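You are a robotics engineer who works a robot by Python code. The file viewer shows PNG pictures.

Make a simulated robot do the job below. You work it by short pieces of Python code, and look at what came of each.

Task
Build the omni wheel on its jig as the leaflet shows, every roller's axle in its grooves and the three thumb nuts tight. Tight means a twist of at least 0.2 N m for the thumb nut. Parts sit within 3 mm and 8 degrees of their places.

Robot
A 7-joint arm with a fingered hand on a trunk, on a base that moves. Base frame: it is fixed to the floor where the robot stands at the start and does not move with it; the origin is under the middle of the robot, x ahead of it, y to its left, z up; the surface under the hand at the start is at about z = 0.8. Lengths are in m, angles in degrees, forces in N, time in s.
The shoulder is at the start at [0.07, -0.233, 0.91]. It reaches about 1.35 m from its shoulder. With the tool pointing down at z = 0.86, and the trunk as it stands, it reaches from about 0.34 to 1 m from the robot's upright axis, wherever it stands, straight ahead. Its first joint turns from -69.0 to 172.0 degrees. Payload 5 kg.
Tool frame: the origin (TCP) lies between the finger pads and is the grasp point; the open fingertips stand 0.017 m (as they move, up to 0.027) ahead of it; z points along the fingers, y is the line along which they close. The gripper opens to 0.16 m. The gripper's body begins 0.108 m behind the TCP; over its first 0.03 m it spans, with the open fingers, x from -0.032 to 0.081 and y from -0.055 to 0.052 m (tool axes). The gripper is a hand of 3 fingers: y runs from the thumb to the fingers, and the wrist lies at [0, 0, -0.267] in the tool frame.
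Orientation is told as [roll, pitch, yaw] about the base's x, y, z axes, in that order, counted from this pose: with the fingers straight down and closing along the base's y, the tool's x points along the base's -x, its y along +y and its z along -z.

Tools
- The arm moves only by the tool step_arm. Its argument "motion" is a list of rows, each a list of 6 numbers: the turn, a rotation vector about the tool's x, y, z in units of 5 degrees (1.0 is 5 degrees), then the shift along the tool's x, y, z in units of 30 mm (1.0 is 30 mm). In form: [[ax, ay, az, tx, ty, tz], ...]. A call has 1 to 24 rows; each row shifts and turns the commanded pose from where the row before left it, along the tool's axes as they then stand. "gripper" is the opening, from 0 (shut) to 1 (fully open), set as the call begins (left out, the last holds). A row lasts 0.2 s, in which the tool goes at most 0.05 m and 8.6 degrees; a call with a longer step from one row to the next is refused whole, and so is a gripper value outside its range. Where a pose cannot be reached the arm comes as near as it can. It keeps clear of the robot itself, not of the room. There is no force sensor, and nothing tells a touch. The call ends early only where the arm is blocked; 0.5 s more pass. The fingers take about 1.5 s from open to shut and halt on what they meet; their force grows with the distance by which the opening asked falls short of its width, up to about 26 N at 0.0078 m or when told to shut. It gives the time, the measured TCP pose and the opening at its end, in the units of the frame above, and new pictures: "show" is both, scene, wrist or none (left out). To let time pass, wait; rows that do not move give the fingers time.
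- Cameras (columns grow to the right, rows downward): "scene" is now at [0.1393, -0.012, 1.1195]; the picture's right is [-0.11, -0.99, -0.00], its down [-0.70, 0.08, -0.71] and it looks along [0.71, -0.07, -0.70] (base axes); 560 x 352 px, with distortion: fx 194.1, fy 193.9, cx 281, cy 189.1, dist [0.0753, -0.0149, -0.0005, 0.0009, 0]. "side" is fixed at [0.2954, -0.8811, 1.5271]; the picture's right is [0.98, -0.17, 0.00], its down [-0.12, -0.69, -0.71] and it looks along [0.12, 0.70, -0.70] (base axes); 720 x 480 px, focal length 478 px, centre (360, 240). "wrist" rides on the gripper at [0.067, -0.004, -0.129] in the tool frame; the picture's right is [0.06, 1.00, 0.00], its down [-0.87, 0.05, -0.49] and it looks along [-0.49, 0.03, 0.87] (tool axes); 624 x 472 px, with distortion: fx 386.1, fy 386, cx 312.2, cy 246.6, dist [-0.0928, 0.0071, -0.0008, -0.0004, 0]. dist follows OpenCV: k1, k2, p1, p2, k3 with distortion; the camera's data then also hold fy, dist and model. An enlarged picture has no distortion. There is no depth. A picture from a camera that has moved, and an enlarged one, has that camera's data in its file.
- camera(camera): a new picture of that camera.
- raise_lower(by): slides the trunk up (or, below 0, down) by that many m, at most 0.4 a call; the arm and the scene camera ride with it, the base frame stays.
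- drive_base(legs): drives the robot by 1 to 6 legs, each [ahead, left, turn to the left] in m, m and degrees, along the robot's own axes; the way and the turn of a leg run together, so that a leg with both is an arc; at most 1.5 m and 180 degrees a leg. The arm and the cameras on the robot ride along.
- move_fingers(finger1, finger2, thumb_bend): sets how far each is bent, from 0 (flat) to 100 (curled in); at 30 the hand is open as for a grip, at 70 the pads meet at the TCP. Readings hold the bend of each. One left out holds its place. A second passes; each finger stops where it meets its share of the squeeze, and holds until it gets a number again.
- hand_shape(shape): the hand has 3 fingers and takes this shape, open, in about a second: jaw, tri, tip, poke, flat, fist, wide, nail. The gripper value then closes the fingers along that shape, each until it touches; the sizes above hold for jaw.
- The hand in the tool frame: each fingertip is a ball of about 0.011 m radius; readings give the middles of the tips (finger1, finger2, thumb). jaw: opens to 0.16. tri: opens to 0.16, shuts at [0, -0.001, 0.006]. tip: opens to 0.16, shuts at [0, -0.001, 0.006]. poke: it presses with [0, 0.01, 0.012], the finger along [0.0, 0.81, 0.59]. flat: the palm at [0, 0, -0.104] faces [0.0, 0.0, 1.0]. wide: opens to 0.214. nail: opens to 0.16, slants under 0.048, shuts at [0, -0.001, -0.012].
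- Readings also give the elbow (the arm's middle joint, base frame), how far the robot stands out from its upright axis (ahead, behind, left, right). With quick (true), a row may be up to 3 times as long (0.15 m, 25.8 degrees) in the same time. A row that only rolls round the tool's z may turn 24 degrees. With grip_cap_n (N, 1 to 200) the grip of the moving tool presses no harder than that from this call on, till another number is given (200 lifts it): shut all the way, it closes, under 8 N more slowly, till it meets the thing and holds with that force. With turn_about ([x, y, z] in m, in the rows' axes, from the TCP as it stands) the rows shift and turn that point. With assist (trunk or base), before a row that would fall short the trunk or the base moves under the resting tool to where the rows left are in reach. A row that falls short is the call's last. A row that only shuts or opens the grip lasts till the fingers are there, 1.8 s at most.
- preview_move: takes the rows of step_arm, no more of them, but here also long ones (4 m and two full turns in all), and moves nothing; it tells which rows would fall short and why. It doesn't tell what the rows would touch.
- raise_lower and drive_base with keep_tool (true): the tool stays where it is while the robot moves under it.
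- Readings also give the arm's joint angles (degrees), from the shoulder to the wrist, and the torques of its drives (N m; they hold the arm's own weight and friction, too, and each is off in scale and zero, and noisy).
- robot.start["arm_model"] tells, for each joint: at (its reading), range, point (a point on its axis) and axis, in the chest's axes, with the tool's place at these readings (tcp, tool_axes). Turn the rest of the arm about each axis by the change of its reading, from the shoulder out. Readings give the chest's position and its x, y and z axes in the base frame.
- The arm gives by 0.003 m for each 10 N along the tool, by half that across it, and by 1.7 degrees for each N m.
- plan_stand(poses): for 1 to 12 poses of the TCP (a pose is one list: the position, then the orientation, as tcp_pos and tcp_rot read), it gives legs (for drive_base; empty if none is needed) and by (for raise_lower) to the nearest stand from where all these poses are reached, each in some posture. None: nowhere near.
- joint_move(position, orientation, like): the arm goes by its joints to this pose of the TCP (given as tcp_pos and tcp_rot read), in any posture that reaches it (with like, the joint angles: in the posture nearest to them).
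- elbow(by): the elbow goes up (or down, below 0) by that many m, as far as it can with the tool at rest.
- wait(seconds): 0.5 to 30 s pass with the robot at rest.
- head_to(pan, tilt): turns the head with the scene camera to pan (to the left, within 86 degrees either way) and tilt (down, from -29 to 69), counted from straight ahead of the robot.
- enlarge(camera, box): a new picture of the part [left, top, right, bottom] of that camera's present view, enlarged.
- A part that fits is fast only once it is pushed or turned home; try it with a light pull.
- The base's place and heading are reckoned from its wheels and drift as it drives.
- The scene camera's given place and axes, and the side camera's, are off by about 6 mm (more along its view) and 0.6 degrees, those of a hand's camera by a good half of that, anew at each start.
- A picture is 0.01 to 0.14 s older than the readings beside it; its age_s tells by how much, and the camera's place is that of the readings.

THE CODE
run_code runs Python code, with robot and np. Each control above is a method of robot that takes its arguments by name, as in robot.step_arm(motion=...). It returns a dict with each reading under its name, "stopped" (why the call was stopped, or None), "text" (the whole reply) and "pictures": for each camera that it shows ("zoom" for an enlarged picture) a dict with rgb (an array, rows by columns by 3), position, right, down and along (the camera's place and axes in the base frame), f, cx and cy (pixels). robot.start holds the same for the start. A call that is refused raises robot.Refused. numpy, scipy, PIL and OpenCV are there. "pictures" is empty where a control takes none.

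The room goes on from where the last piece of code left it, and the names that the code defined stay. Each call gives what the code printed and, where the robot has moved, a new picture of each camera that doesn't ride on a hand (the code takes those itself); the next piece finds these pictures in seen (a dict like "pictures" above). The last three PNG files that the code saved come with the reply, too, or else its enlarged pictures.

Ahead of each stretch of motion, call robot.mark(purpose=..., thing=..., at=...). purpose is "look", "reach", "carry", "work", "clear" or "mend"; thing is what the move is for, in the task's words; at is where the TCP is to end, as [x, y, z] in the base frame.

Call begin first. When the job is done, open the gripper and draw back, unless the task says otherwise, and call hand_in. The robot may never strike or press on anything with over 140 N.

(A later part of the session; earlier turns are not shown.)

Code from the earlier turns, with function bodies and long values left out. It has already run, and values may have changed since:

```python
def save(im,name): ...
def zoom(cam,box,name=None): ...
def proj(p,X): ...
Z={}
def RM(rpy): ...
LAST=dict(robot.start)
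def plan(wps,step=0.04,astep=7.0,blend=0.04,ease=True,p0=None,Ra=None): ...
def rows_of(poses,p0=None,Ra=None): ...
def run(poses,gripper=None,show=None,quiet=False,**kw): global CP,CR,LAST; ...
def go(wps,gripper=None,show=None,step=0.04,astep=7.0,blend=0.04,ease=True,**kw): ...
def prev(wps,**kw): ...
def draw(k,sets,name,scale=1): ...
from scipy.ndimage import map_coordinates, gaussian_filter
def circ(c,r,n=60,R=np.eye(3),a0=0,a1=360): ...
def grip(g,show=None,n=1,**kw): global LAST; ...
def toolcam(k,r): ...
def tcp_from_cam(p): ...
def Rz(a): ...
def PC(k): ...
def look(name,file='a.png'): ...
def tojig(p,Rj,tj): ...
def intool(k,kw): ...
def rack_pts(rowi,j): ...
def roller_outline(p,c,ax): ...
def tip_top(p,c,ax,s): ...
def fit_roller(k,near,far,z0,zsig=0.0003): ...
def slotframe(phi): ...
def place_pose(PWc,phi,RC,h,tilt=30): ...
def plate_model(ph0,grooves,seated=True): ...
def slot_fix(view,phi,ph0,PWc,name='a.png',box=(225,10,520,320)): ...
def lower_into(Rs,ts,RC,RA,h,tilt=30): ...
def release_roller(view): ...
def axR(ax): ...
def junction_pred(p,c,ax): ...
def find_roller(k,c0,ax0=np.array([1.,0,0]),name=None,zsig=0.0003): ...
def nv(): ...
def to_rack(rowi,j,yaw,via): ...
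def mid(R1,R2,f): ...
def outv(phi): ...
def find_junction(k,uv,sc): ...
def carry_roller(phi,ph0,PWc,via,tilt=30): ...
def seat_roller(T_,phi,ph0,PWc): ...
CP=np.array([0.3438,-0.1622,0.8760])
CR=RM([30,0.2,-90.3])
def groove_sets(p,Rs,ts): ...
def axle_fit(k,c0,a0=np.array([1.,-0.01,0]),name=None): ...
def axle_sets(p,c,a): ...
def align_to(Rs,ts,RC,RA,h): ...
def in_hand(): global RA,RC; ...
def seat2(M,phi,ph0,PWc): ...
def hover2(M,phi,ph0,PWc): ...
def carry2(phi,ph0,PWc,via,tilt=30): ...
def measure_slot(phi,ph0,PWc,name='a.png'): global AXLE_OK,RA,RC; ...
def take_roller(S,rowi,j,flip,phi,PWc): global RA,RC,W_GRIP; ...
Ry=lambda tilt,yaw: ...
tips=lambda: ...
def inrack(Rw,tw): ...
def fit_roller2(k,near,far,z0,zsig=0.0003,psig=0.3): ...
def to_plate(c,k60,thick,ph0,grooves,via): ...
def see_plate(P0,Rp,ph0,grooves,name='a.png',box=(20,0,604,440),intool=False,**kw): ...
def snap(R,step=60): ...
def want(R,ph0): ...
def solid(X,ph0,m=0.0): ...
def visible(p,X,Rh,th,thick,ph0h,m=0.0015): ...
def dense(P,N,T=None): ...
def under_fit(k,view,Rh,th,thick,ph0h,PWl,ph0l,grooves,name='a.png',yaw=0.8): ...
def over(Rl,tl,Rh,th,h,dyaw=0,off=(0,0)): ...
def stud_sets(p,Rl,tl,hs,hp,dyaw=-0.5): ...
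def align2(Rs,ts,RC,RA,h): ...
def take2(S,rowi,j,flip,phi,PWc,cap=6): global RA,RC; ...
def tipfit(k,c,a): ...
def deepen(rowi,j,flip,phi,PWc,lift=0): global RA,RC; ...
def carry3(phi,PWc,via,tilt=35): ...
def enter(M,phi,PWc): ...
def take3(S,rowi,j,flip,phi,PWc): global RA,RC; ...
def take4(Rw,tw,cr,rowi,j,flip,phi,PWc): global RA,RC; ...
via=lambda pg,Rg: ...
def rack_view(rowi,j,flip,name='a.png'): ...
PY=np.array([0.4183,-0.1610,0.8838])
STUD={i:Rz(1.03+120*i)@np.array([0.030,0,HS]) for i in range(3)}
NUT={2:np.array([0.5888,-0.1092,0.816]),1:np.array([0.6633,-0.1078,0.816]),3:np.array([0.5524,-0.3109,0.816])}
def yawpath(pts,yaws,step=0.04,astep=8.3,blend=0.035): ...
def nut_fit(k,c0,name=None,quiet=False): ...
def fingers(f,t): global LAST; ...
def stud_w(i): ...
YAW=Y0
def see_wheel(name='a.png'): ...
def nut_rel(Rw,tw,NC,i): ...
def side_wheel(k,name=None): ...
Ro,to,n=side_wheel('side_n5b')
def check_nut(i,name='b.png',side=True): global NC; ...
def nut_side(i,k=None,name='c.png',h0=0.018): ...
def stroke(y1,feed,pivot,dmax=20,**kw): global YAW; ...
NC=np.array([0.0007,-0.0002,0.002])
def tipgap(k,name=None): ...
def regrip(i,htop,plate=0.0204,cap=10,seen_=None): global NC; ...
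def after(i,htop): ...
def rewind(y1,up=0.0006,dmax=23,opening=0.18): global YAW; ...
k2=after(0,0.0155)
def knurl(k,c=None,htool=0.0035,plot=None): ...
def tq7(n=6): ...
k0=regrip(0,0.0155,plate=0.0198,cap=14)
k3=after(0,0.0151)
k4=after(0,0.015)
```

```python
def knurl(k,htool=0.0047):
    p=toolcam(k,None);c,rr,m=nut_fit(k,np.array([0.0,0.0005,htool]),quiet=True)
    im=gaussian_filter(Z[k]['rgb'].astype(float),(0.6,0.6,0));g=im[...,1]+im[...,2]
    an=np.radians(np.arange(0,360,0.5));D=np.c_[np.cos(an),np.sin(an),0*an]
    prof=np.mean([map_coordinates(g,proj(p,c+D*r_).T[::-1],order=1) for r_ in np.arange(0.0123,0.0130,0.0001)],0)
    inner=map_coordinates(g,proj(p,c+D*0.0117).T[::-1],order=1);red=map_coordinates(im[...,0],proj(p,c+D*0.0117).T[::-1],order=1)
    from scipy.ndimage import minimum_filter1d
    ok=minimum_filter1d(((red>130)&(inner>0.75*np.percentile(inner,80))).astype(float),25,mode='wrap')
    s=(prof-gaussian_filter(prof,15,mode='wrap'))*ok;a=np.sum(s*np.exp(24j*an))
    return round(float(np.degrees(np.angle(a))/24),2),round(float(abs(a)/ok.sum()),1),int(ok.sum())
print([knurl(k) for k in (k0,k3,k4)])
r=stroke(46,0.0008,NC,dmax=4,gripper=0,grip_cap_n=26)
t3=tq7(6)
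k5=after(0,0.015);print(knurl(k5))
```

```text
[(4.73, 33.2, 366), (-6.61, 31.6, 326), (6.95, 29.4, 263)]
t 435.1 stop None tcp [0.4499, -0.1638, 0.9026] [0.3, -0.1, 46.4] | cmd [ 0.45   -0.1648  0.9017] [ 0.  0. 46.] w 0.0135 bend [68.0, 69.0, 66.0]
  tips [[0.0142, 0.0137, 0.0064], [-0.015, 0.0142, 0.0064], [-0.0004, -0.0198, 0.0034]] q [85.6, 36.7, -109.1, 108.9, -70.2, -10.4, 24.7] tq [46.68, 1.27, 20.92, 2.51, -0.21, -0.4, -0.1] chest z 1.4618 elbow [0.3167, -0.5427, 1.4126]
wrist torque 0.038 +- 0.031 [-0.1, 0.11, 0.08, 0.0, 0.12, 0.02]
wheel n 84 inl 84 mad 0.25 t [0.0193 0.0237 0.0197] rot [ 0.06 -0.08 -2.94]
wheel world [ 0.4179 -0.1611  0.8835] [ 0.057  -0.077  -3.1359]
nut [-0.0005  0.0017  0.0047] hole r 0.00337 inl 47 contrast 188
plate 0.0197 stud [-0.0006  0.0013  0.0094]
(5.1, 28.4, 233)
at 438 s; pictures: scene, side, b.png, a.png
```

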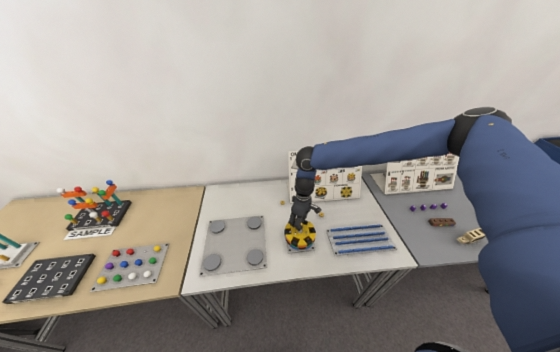

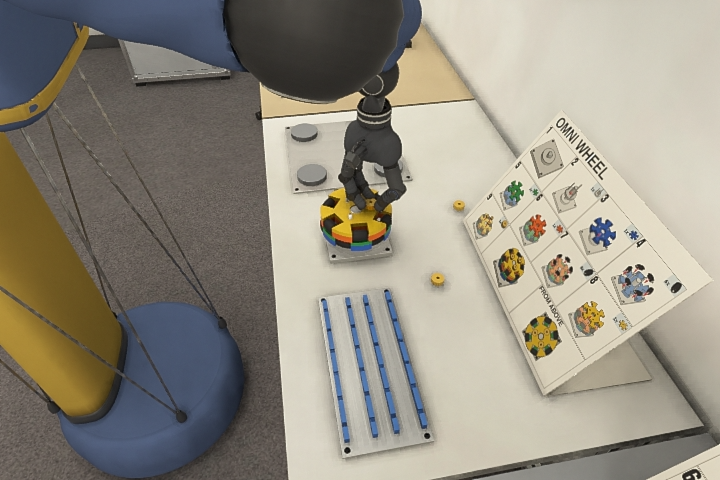

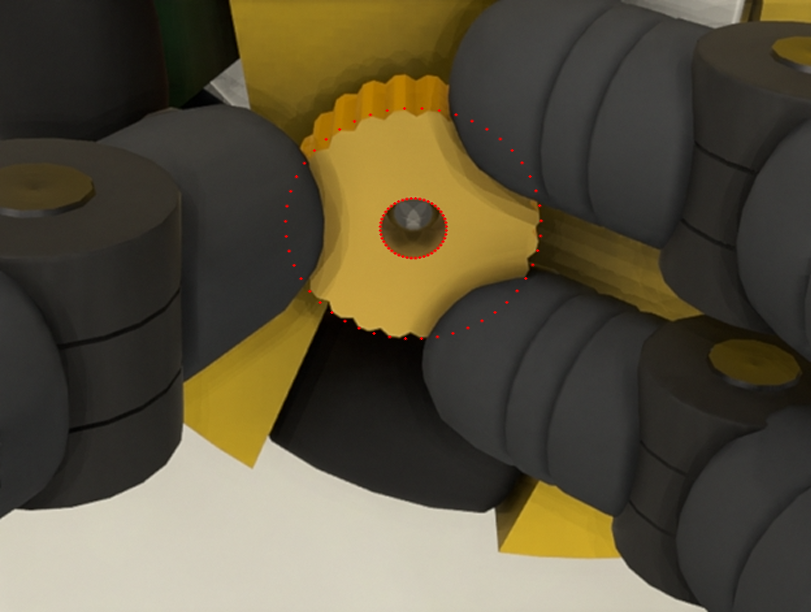

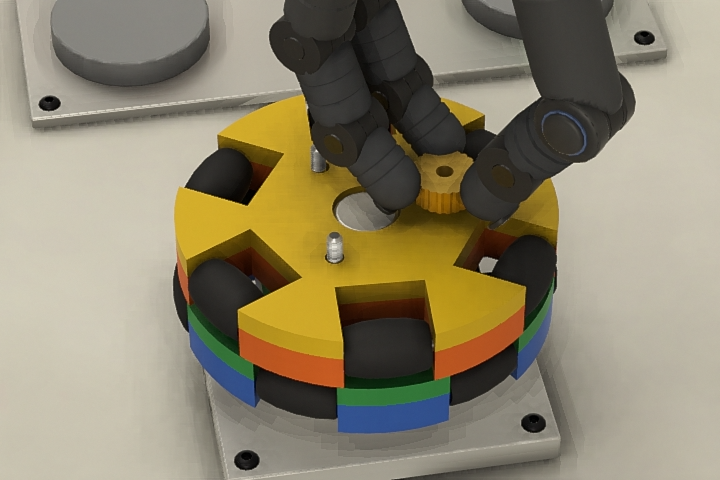

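```python
def small(dy,feed=0.0,n=4,dmax=5):
    r=stroke(YAW-dy,feed,NC,dmax=dmax);t=tq7(n)
    v=nv();Z[v+'_n']=zoom('wrist',[230,160,390,320],'b.png');print('yaw',YAW,'knurl',knurl(v+'_n'));return v+'_n'
k6=small(12)
```

```text
t 438.9 stop None tcp [0.4498, -0.1638, 0.9026] [0.3, 0.1, 34.4] | cmd [ 0.4498 -0.1649  0.9017] [ 0.  0. 34.] w 0.0124 bend [69.0, 69.0, 66.0]
  tips [[0.0142, 0.0137, 0.0064], [-0.015, 0.0127, 0.0061], [0.0004, -0.0193, 0.0038]] q [84.7, 36.8, -107.7, 108.7, -71.4, -10.7, 36.3] tq [48.7, 1.89, 21.61, 3.46, 0.54, -0.96, -0.05] chest z 1.4618 elbow [0.315, -0.5415, 1.4061]
wrist torque 0.088 +- 0.045 [-0.05, 0.08, 0.2, 0.12]
yaw 34 knurl (4.16, 23.6, 231)
at 440 s; pictures: scene, side, b.png
```

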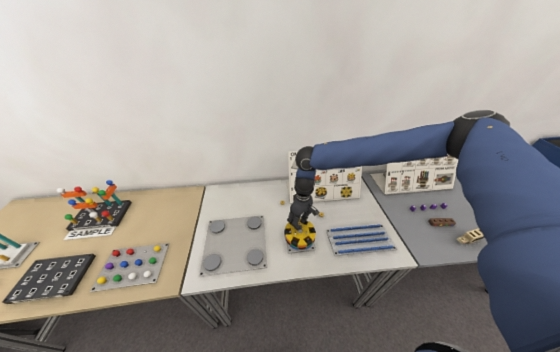

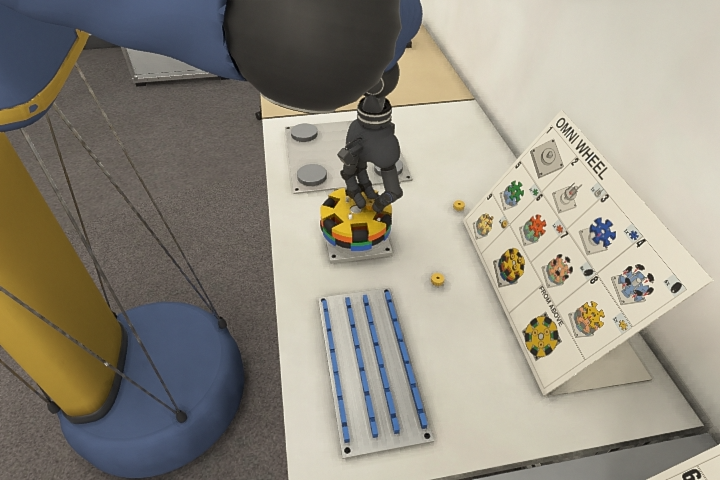

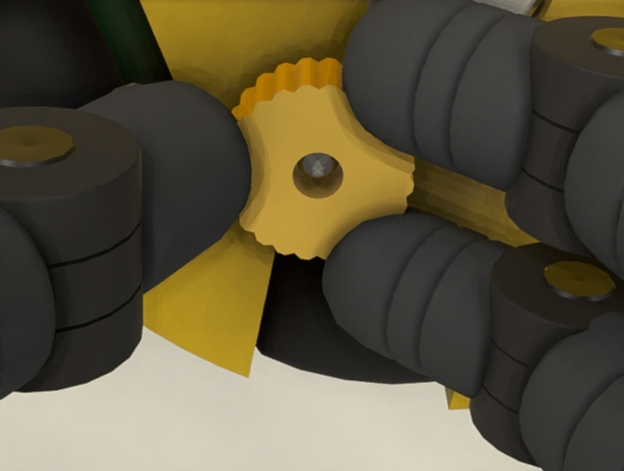

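```python
k7=small(22,feed=0.0003,n=6,dmax=7)
zoom('side',[345,180,390,215],'a.png')
```

```text
t 441.7 stop None tcp [0.4477, -0.1629, 0.9038] [0.3, 0.0, 12.3] | cmd [ 0.4495 -0.165   0.9014] [ 0.  0. 12.] w 0.0131 bend [69.0, 69.0, 66.0]
  tips [[0.0142, 0.0137, 0.0064], [-0.015, 0.0127, 0.0046], [0.0004, -0.0193, 0.0038]] q [83.1, 37.2, -105.8, 108.6, -72.5, -11.6, 58.0] tq [48.9, 0.61, 22.1, 3.56, 0.19, -0.56, 0.06] chest z 1.4623 elbow [0.3146, -0.544, 1.397]
wrist torque 0.062 +- 0.044 [0.06, -0.09, 0.0, 0.07, 0.27, 0.06]
yaw 12 knurl (2.99, 20.1, 195)
at 444 s; pictures: scene, side, b.png, a.png
```

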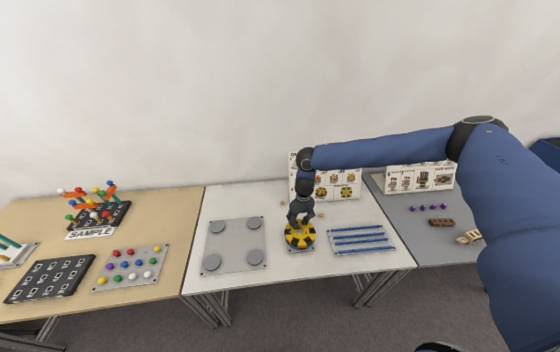

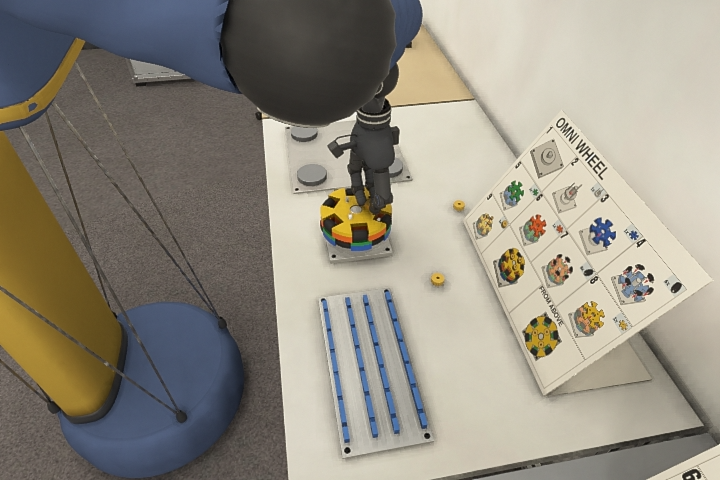

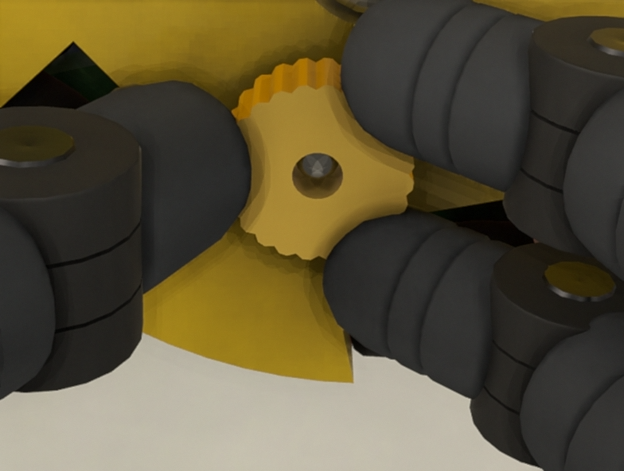

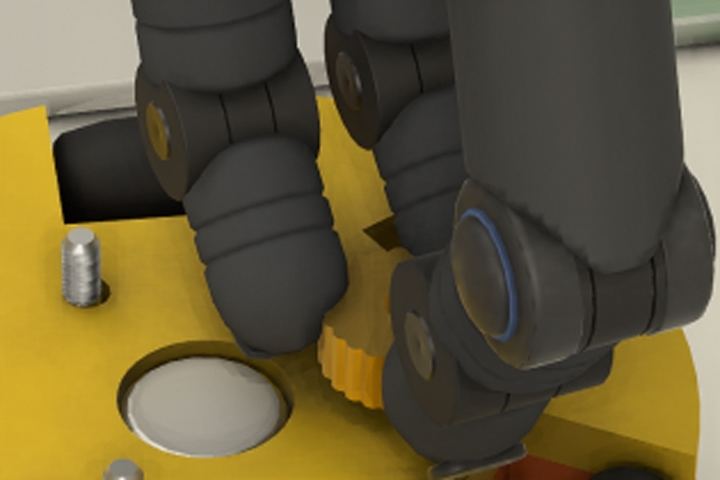

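```python
k8=small(37,feed=0.0001,n=6,dmax=10)
save(np.hstack([tipgap(k) for k in [k3,k5,k8]]),'c.png')
```

```text
t 445.8 stop None tcp [0.4472, -0.1627, 0.9035] [0.1, 0.3, -24.7] | cmd [ 0.4489 -0.1649  0.9013] [  0.   0. -25.] w 0.0131 bend [69.0, 69.0, 66.0]
  tips [[0.0149, 0.0128, 0.0054], [-0.015, 0.0127, 0.0046], [0.0004, -0.0193, 0.0038]] q [84.1, 37.0, -106.7, 108.7, -72.2, -10.7, 95.4] tq [48.79, 0.42, 23.33, 2.42, 0.49, -1.31, -0.01] chest z 1.4594 elbow [0.3155, -0.5425, 1.3986]
wrist torque 0.167 +- 0.045 [-0.01, 0.22, 0.09, 0.25, 0.13, 0.32]
yaw -25 knurl (-0.02, 24.0, 203)
at 448 s; pictures: scene, side, b.png, c.png
```

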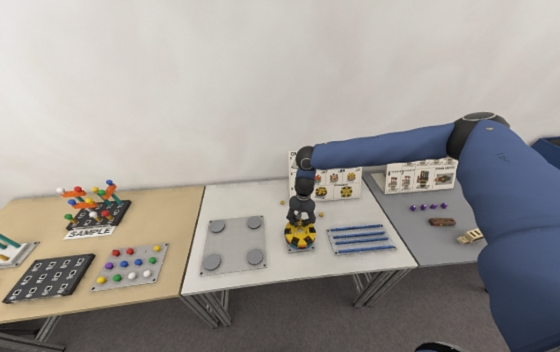

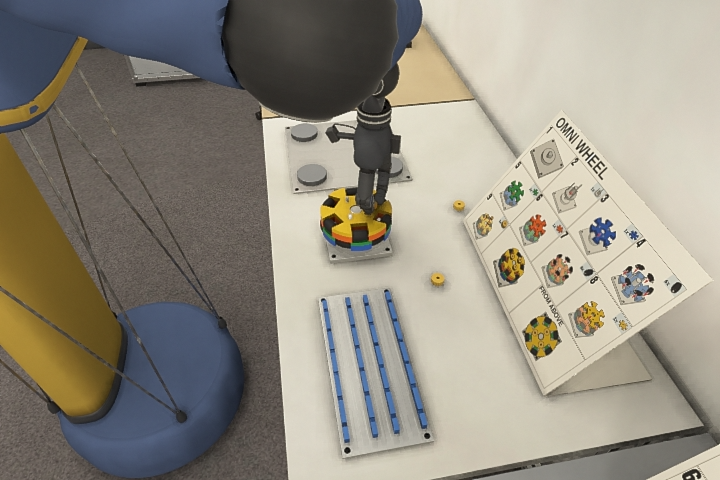

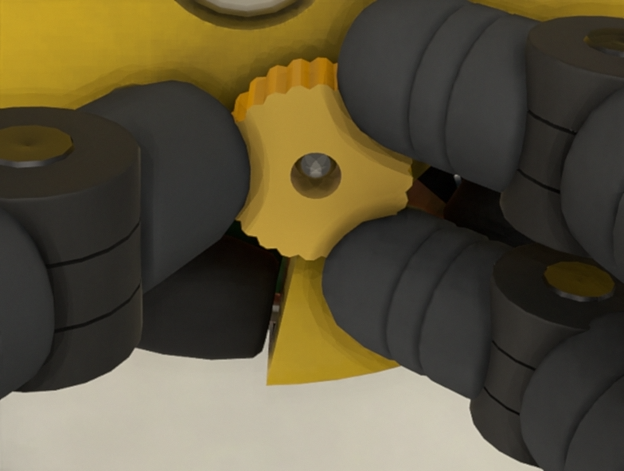

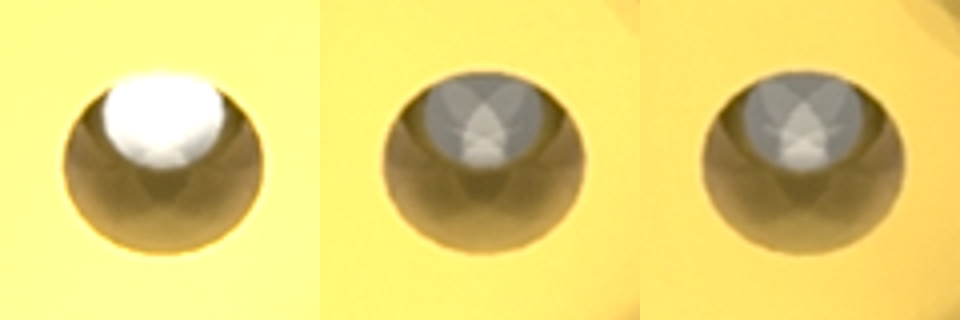

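```python
k9=small(23,feed=0.0,n=7,dmax=7)
```

```text
t 449.8 stop None tcp [0.4463, -0.1626, 0.9027] [0.1, 0.1, -47.4] | cmd [ 0.4487 -0.1646  0.9013] [  0.   0. -48.] w 0.0125 bend [69.0, 69.0, 66.0]
  tips [[0.0152, 0.0118, 0.0054], [-0.0149, 0.0142, 0.0055], [-0.0003, -0.0197, 0.0046]] q [84.0, 36.9, -107.0, 108.7, -71.8, -11.3, 118.1] tq [47.35, 1.75, 21.63, 3.04, 0.57, -1.36, 0.3] chest z 1.4632 elbow [0.3145, -0.5412, 1.4004]
wrist torque 0.249 +- 0.017 [0.3, 0.25, 0.33, 0.23, 0.19, 0.21, 0.23]
yaw -48 knurl (-3.72, 33.5, 203)
at 453 s; pictures: scene, side, b.png
```

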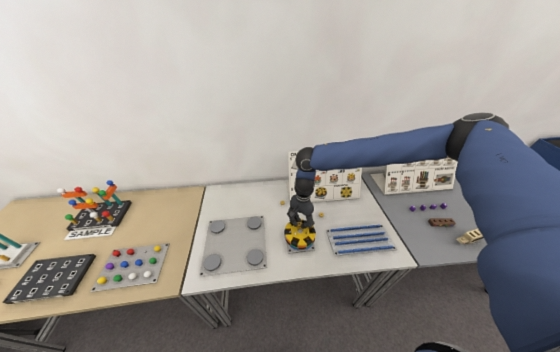

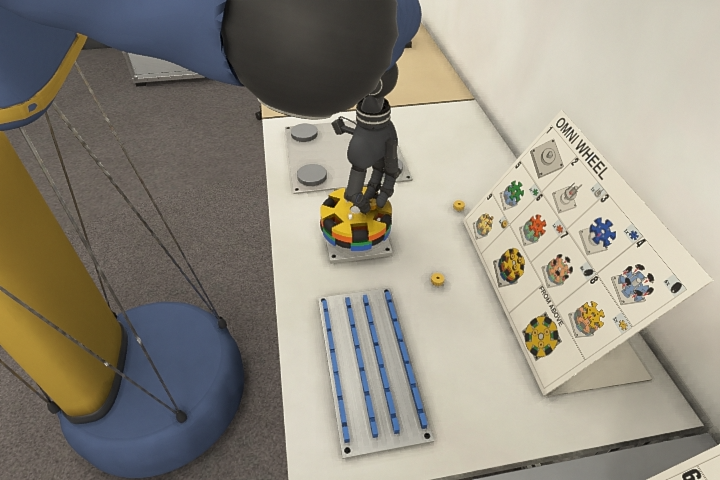

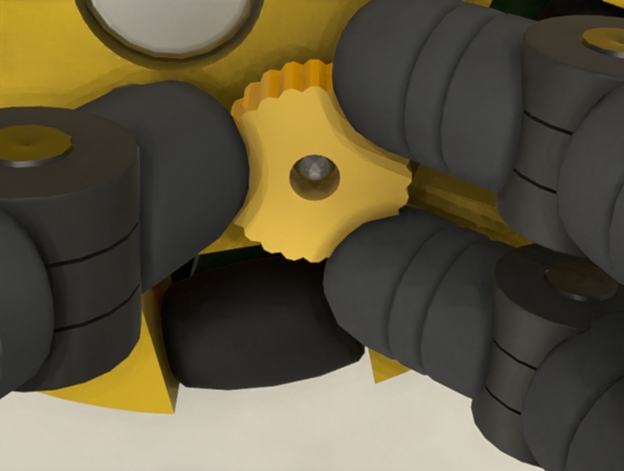

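```python
k10=small(30,feed=0.0,n=7,dmax=8)
k=after(0,0.015)
```

```text
t 454.1 stop None tcp [0.4455, -0.163, 0.9035] [-0.1, 0.4, -76.9] | cmd [ 0.4485 -0.1642  0.9013] [  0.   0. -78.] w 0.0126 bend [70.0, 68.0, 66.0]
  tips [[0.0152, 0.0118, 0.0054], [-0.0146, 0.0149, 0.0054], [-0.0003, -0.0197, 0.0046]] q [82.2, 37.4, -104.4, 108.6, -73.5, -11.9, 147.1] tq [49.01, 4.04, 20.96, 0.15, -0.86, -1.38, 0.39] chest z 1.4632 elbow [0.3117, -0.5445, 1.3884]
wrist torque 0.274 +- 0.046 [0.39, 0.47, 0.34, 0.12, 0.27, 0.18, 0.15]
yaw -78 knurl (7.48, 33.2, 240)
wheel n 93 inl 91 mad 0.29 t [ 0.0069 -0.0272  0.0197] rot [ 0.13  0.04 -3.14]
wheel world [ 0.417  -0.1613  0.8834] [ 0.1245  0.0392 -3.3439]
nut [-0.001   0.0016  0.0046] hole r 0.00339 inl 48 contrast 231
plate 0.0196 stud [-0.0008  0.0018  0.0093]
at 457 s; pictures: scene, side, b.png, a.png
```

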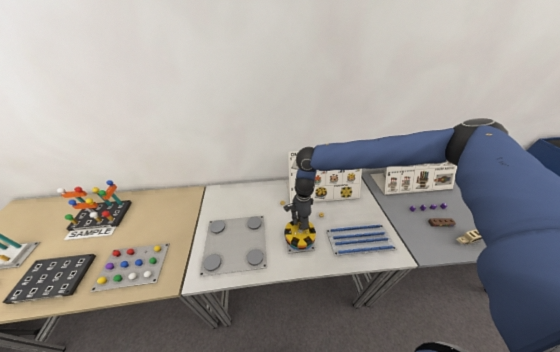

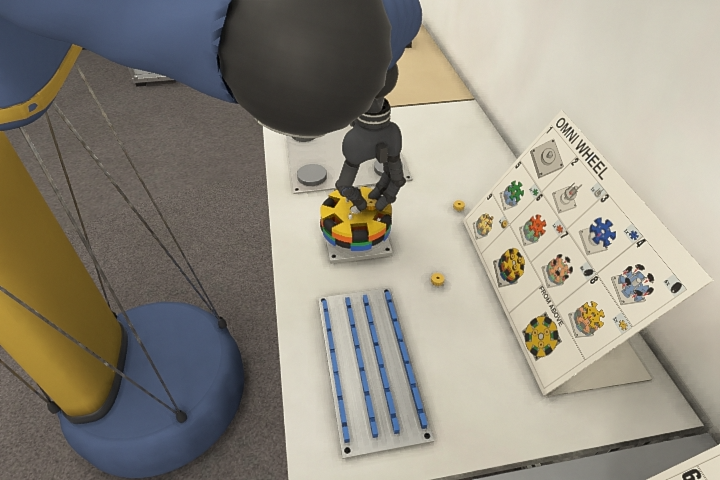

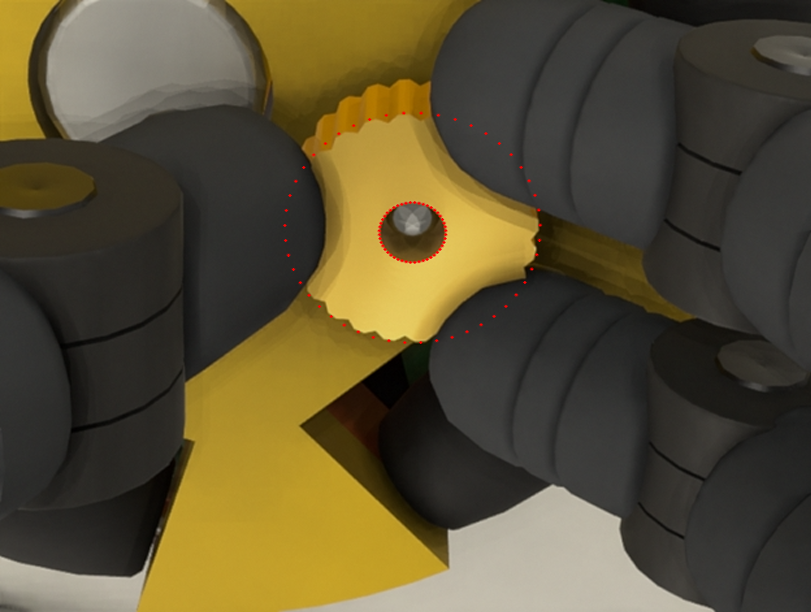

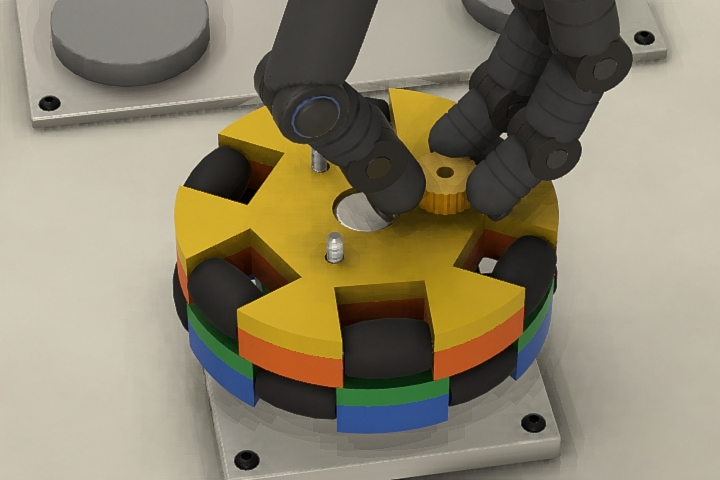

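```python
key='side_th';Z[key]=zoom('side',[335,172,395,222]);q=tojig(PC(key),Ro,to)
s0=Rz(-3.0)@STUD[0];d=-(Rz(-77)@np.array([0,1.,0]))
pts=[np.array([np.r_[s0[:2],h]+d*r_ for r_ in np.arange(0.013,0.0551,0.002)]) for h in (0.0,0.015)]
mk=np.array([np.r_[s0[:2],h]+d*0.039 for h in np.arange(0,0.0151,0.001)])
draw(key,[proj(q,pts[1]),proj(q,mk),proj(q,circ(np.r_[s0[:2],0.015],0.013,40))],'a.png',1.4)
```

```text
at 457 s; pictures: a.png
```

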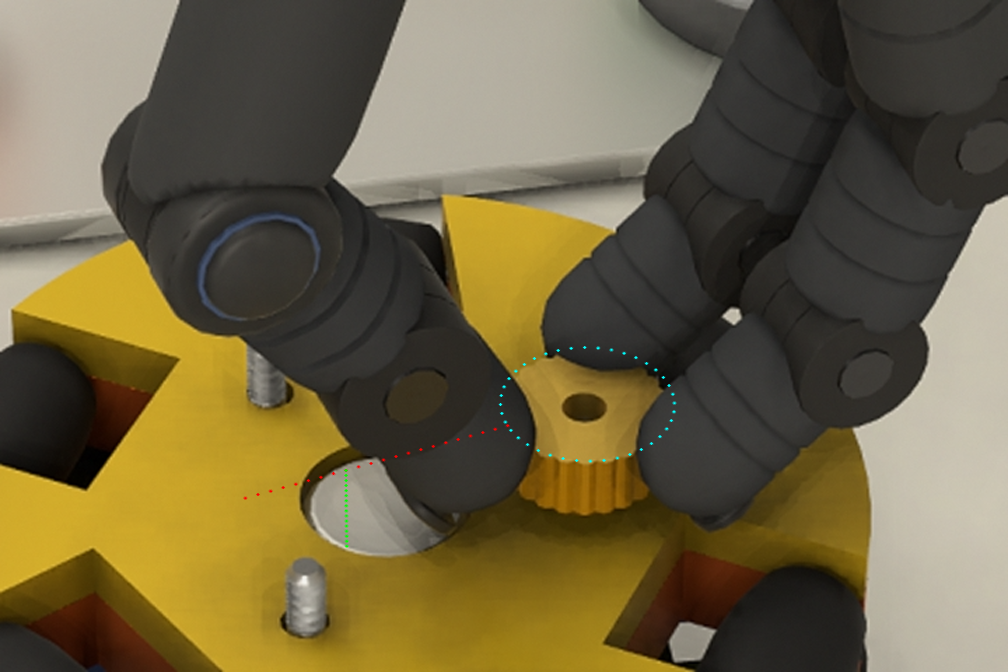

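```python
YY=-3.2
n1=NUT[1];hov=np.array([n1[0],n1[1],0.8485])
robot.mark(purpose='clear',thing='first thumb nut',at=[float(CP[0]),float(CP[1]),0.94])
grip(0.2,grip_cap_n=10)
robot.mark(purpose='reach',thing='second thumb nut',at=[float(n1[0]),float(n1[1]),0.819])
w=[(CP+[0,0,0.045],RM([0,0,-78])),(np.array([n1[0]-0.03,n1[1],0.925]),RM([0,0,-56])),(hov+[0,0,0.03],RM([0,0,-53])),(hov,RM([0,0,-53]))]
prev(w,blend=0.025)
go(w,gripper=0.038/0.16,blend=0.025);YAW=-53
v=nv();look(v,None);Z[v+'_n']=zoom('wrist',[230,110,390,270]);tp,tR=tcp_from_cam(Z[v])
c0=tR.T@(n1-tp);print(c0);c,rh,m=nut_fit(v+'_n',c0,'b.png');print('world',tp+tR@c,'tp',tp)
zoom('side',[310,170,400,260],'a.png');zoom('side',[410,130,530,230],'c.png')
tq7(4)
```

```text
t 458.5 stop None tcp [0.447, -0.1639, 0.9029] [-0.1, 0.3, -77.6] | cmd [ 0.4485 -0.1642  0.9013] [  0.   0. -78.] w 0.0337 bend [62.0, 62.0, 62.0]
  tips [[0.015, 0.028, 0.006], [-0.0151, 0.0265, 0.0061], [-0.0003, -0.0277, 0.0045]] q [82.2, 37.5, -104.3, 108.6, -73.5, -12.0, 147.6] tq [46.99, 0.8, 20.14, 4.89, -0.18, -0.38, -0.07] chest z 1.4632 elbow [0.3135, -0.5465, 1.3913]
9 every row is in reach
fingertips at the last pose, as now bent (base frame): [[0.676, -0.078, 0.844], [0.693, -0.102, 0.844], [0.64, -0.123, 0.845]]
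t 460.8 stop None tcp [0.6618, -0.1047, 0.8505] [0.1, 0.3, -52.8] | cmd [ 0.6633 -0.1078  0.8485] [  0.   0. -53.] w 0.0387 bend [61.0, 61.0, 60.0]
  tips [[0.0156, 0.0294, 0.0057], [-0.0157, 0.0289, 0.0063], [0.0002, -0.0313, 0.0051]] q [84.2, 19.0, -112.1, 70.8, -65.5, 2.4, 106.2] tq [58.17, 0.36, 19.49, -2.06, -0.01, -0.23, 0.05] chest z 1.46 elbow [0.3878, -0.3851, 1.3914]
[-0.0028 -0.0008  0.0355]
nut [-0.0042  0.0009  0.0355] hole r 0.00337 inl 48 contrast 132
world [ 0.6655 -0.1078  0.816 ] tp [ 0.6624 -0.1051  0.8515]
wrist torque -0.09 +- 0.05 [0.05, -0.18, -0.04, -0.19]
at 462 s; pictures: scene, side, b.png, a.png, c.png
```

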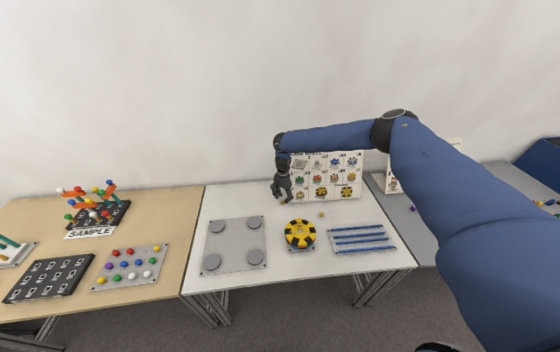

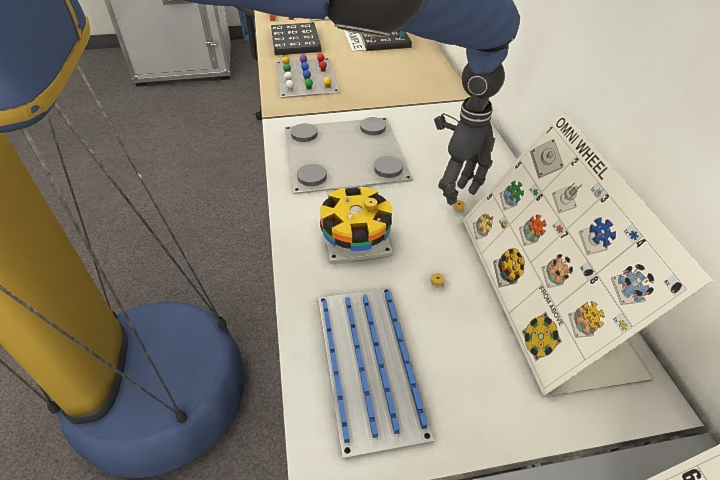

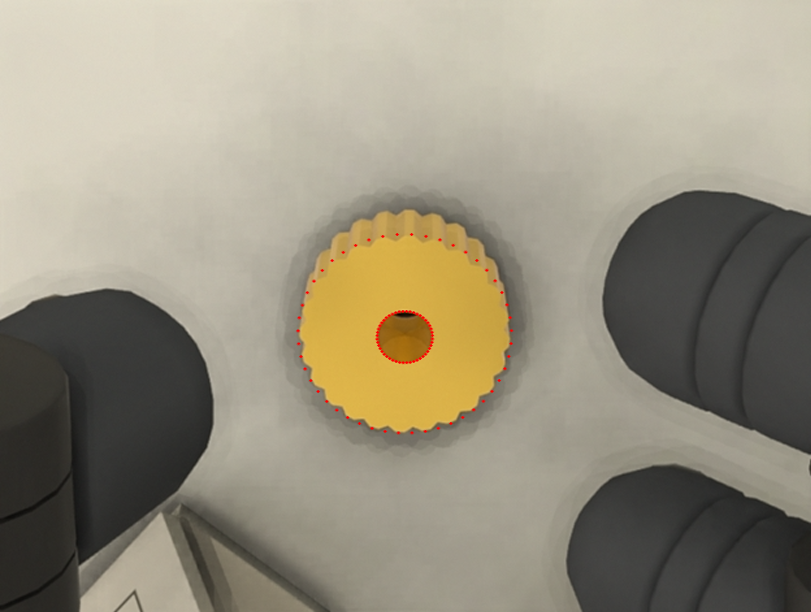

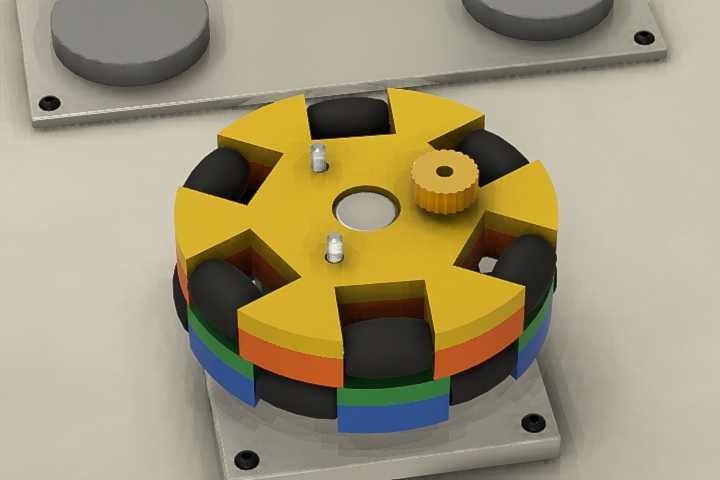

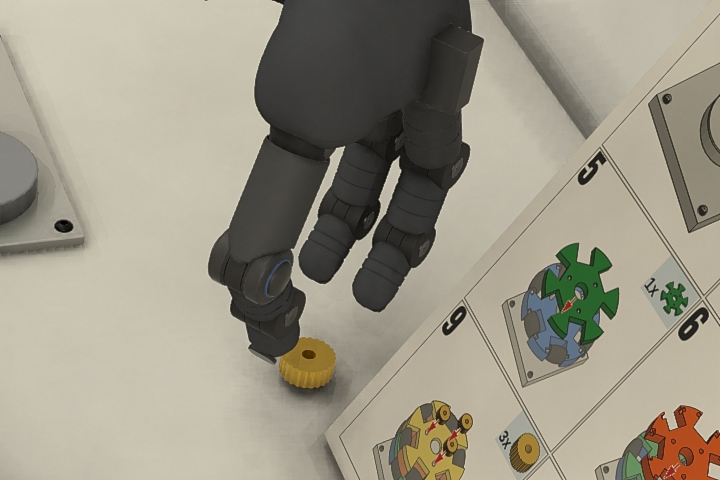

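```python
p=CP+CR@np.array([-0.0045,0,0.0310]);print(p)
go([(p+[0,0,0.014],CR),(p,CR)],step=0.012,blend=0.01)
v=nv();look(v,None);Z[v+'_n']=zoom('wrist',[230,160,390,320]);tp,tR=tcp_from_cam(Z[v])
c0=np.array([0,0.001,tp[2]-0.816]);c,rh,m=nut_fit(v+'_n',c0,'b.png');print('world',tp+tR@c,'tp',tp)
zoom('side',[430,175,490,225],'c.png')
```

```text
[ 0.666  -0.1114  0.8175]
t 463.4 stop None tcp [0.6655, -0.109, 0.8192] [0.1, 0.3, -52.8] | cmd [ 0.666  -0.1114  0.8175] [  0.   0. -53.] w 0.0387 bend [61.0, 61.0, 60.0]
  tips [[0.0156, 0.0294, 0.0057], [-0.0157, 0.0289, 0.0063], [0.0002, -0.0313, 0.0051]] q [82.1, 18.3, -112.4, 68.0, -64.0, 1.9, 104.5] tq [59.02, 0.02, 19.48, -0.46, 0.15, -0.29, -0.01] chest z 1.46 elbow [0.3845, -0.378, 1.3685]
nut [0.0017 0.0011 0.003 ] hole r 0.00333 inl 48 contrast 105
world [ 0.6659 -0.1078  0.816 ] tp [ 0.6661 -0.1098  0.819 ]
at 463 s; pictures: scene, side, b.png, c.png
```

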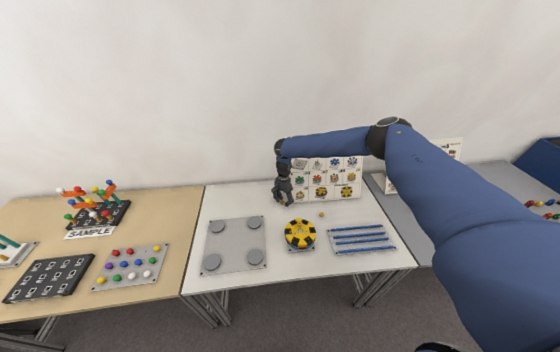

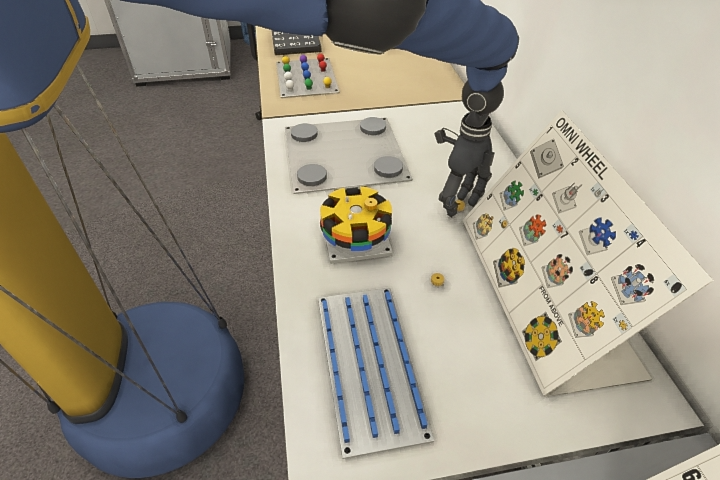

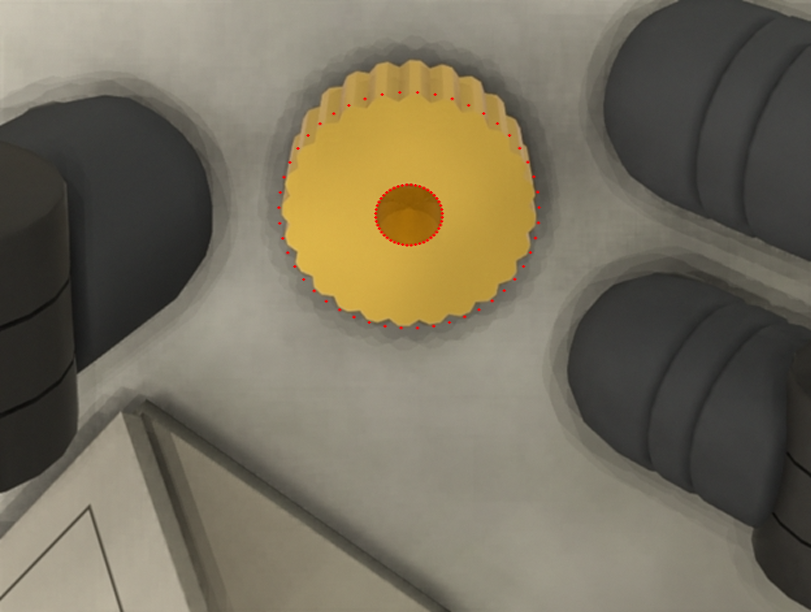

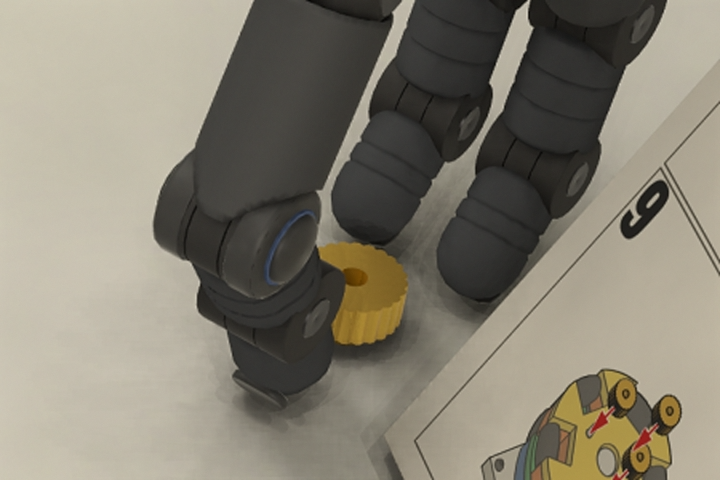

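```python
grip(0,grip_cap_n=10)
v=nv();look(v,None);Z[v+'_n']=zoom('wrist',[230,160,390,320]);tp,tR=tcp_from_cam(Z[v])
c,rh,m=nut_fit(v+'_n',np.array([0.0005,0.001,0.003]),'b.png');print('world',tp+tR@c,'tp',tp)
zoom('side',[430,175,490,225],'c.png')
```

```text
t 464.9 stop None tcp [0.6656, -0.1088, 0.819] [0.1, 0.3, -52.8] | cmd [ 0.666  -0.1114  0.8175] [  0.   0. -53.] w 0.0146 bend [65.0, 67.0, 67.0]
  tips [[0.0143, 0.0213, 0.0058], [-0.015, 0.016, 0.0074], [-0.0001, -0.0199, 0.0048]] q [82.0, 18.3, -112.4, 68.0, -63.9, 1.8, 104.5] tq [58.9, -0.58, 19.14, -0.03, -0.2, -0.34, -0.04] chest z 1.46 elbow [0.3845, -0.378, 1.3685]
nut [0.0015 0.0034 0.003 ] hole r 0.00334 inl 48 contrast 86
world [ 0.668  -0.1063  0.8158] tp [ 0.6662 -0.1096  0.8188]
at 465 s; pictures: scene, side, b.png, c.png
```

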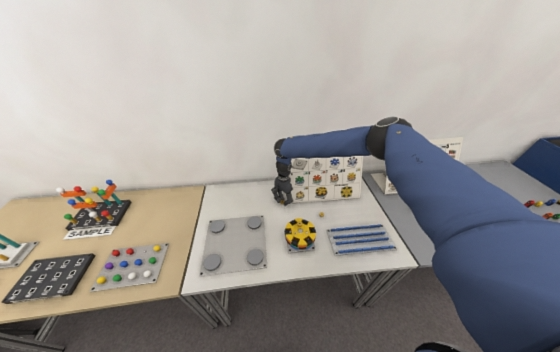

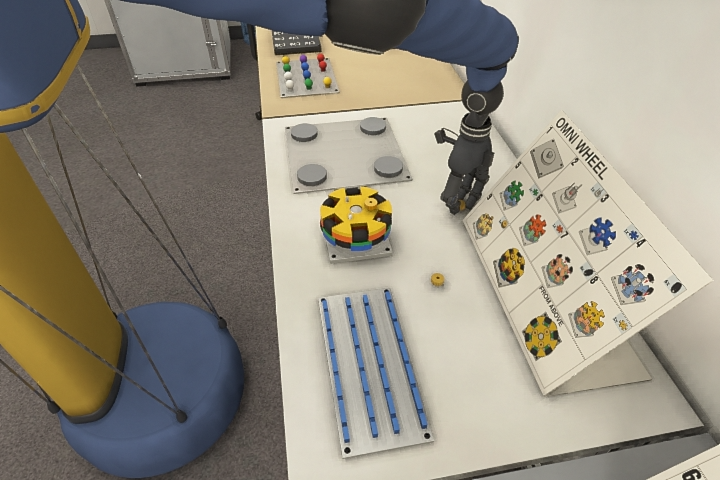

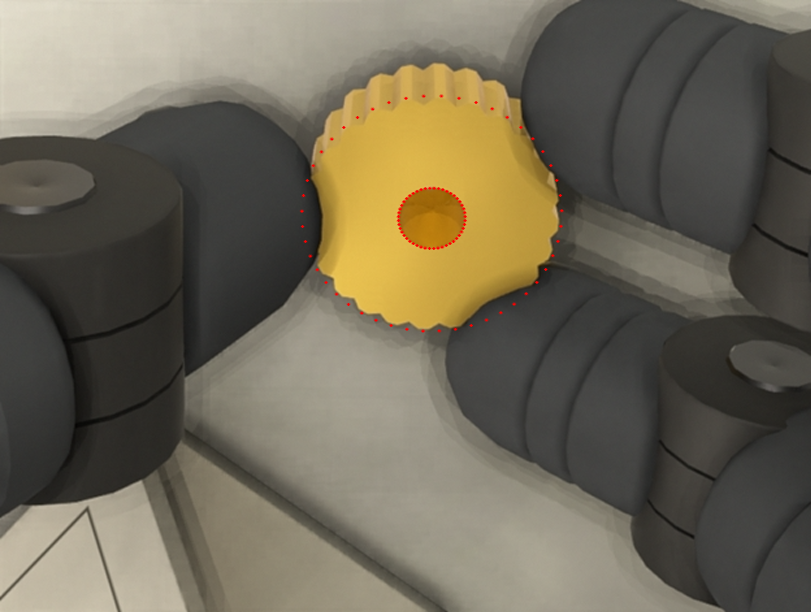

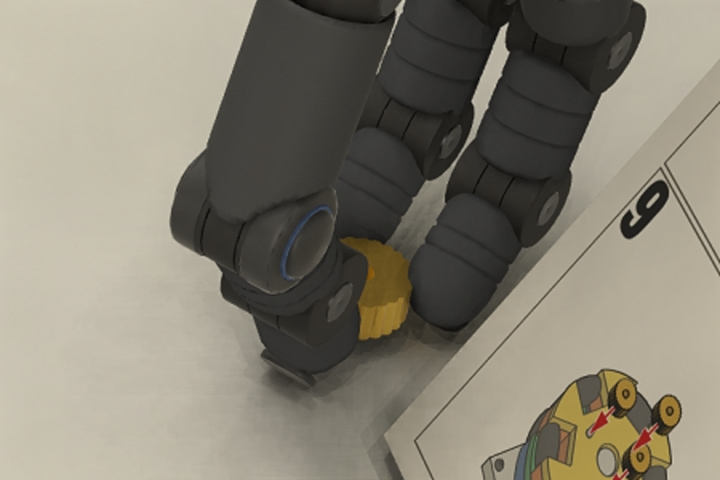

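```python
def carry_nut(i,mids,y1=240,zh=0.9186,off=np.array([0.0004,-0.0014,0]),yfrac=None):
    global YAW
    s=PY+Rz(YY)@STUD[i]+off;R1=RM([0,0,y1]);pe=s-R1@np.r_[NC[:2],0];pe[2]=zh
    pts=[CP+[0,0,0.03]]+[np.array(m) for m in mids]+[pe+[0,0,0.022],pe]
    ys=[YAW]+[YAW+(y1-YAW)*f for f in yfrac]+[y1,y1]
    return yawpath(pts,ys),pe
grip(0)
v=nv();Z[v+'_n']=zoom('wrist',[230,160,390,320]);NC,rh,m=nut_fit(v+'_n',np.array([0.001,0.003,0.0032]))
w,pe=carry_nut(1,[[0.61,-0.11,0.925],[0.48,-0.13,0.955]],yfrac=[0.22,0.7])
ps=plan(w,step=0.03,astep=19,blend=0.02);print(len(ps),pe)
print(robot.preview_move(motion=rows_of(ps[:24]))['text'])
robot.mark(purpose='carry',thing='second thumb nut',at=[float(x) for x in pe])
run(ps,quick=True);YAW=240
v,Rw,tw,d=check_nut(1,'b.png',side=False)
zoom('side',[310,160,400,250],'a.png')
```

```text
t 465.4 stop None tcp [0.6655, -0.1089, 0.8187] [0.1, 0.3, -52.8] | cmd [ 0.666  -0.1114  0.8175] [  0.   0. -53.] w 0.0152 bend [65.0, 67.0, 67.0]
  tips [[0.0152, 0.0199, 0.0058], [-0.0152, 0.0171, 0.0063], [-0.0001, -0.0176, 0.0054]] q [82.0, 18.3, -112.4, 68.0, -63.9, 1.8, 104.5] tq [57.58, 0.04, 18.89, -0.62, -0.08, -0.01, -0.15] chest z 1.46 elbow [0.3845, -0.378, 1.3685]
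nut [0.0012 0.0044 0.0032] hole r 0.00337 inl 46 contrast 48
19 [ 0.4003 -0.1347  0.9186]
every row is in reach
fingertips at the last pose, as now bent (base frame): [[0.425, -0.131, 0.914], [0.407, -0.156, 0.914], [0.384, -0.126, 0.915]]
t 469.8 stop None tcp [0.3994, -0.1348, 0.9208] [-0.2, 0.3, -119.8] | cmd [ 0.4003 -0.1347  0.9186] [   0.    0. -120.] w 0.015 bend [66.0, 67.0, 67.0]
  tips [[0.015, 0.0193, 0.006], [-0.0154, 0.0156, 0.0066], [-0.0003, -0.0174, 0.0054]] q [98.7, 29.9, -126.7, 116.8, -57.4, -7.2, -157.8] tq [46.91, -3.42, 18.88, 0.51, -0.05, -0.33, -0.05] chest z 1.4613 elbow [0.3454, -0.4899, 1.5152]
wheel n 99 inl 92 mad 0.33 t [-0.0148  0.0306  0.037 ] rot [-0.03  0.18  0.11]
wheel world [ 0.4174 -0.1615  0.8849] [-0.0314  0.1789 -3.0902]
nut [0.001  0.0044 0.0032] hole r 0.00336 inl 48 contrast 167
nut mouth over the stud tip [-0.0008 -0.      0.0087] tool z in wheel [ 0.0008  0.0065 -1.    ]
at 470 s; pictures: scene, side, b.png, a.png
```

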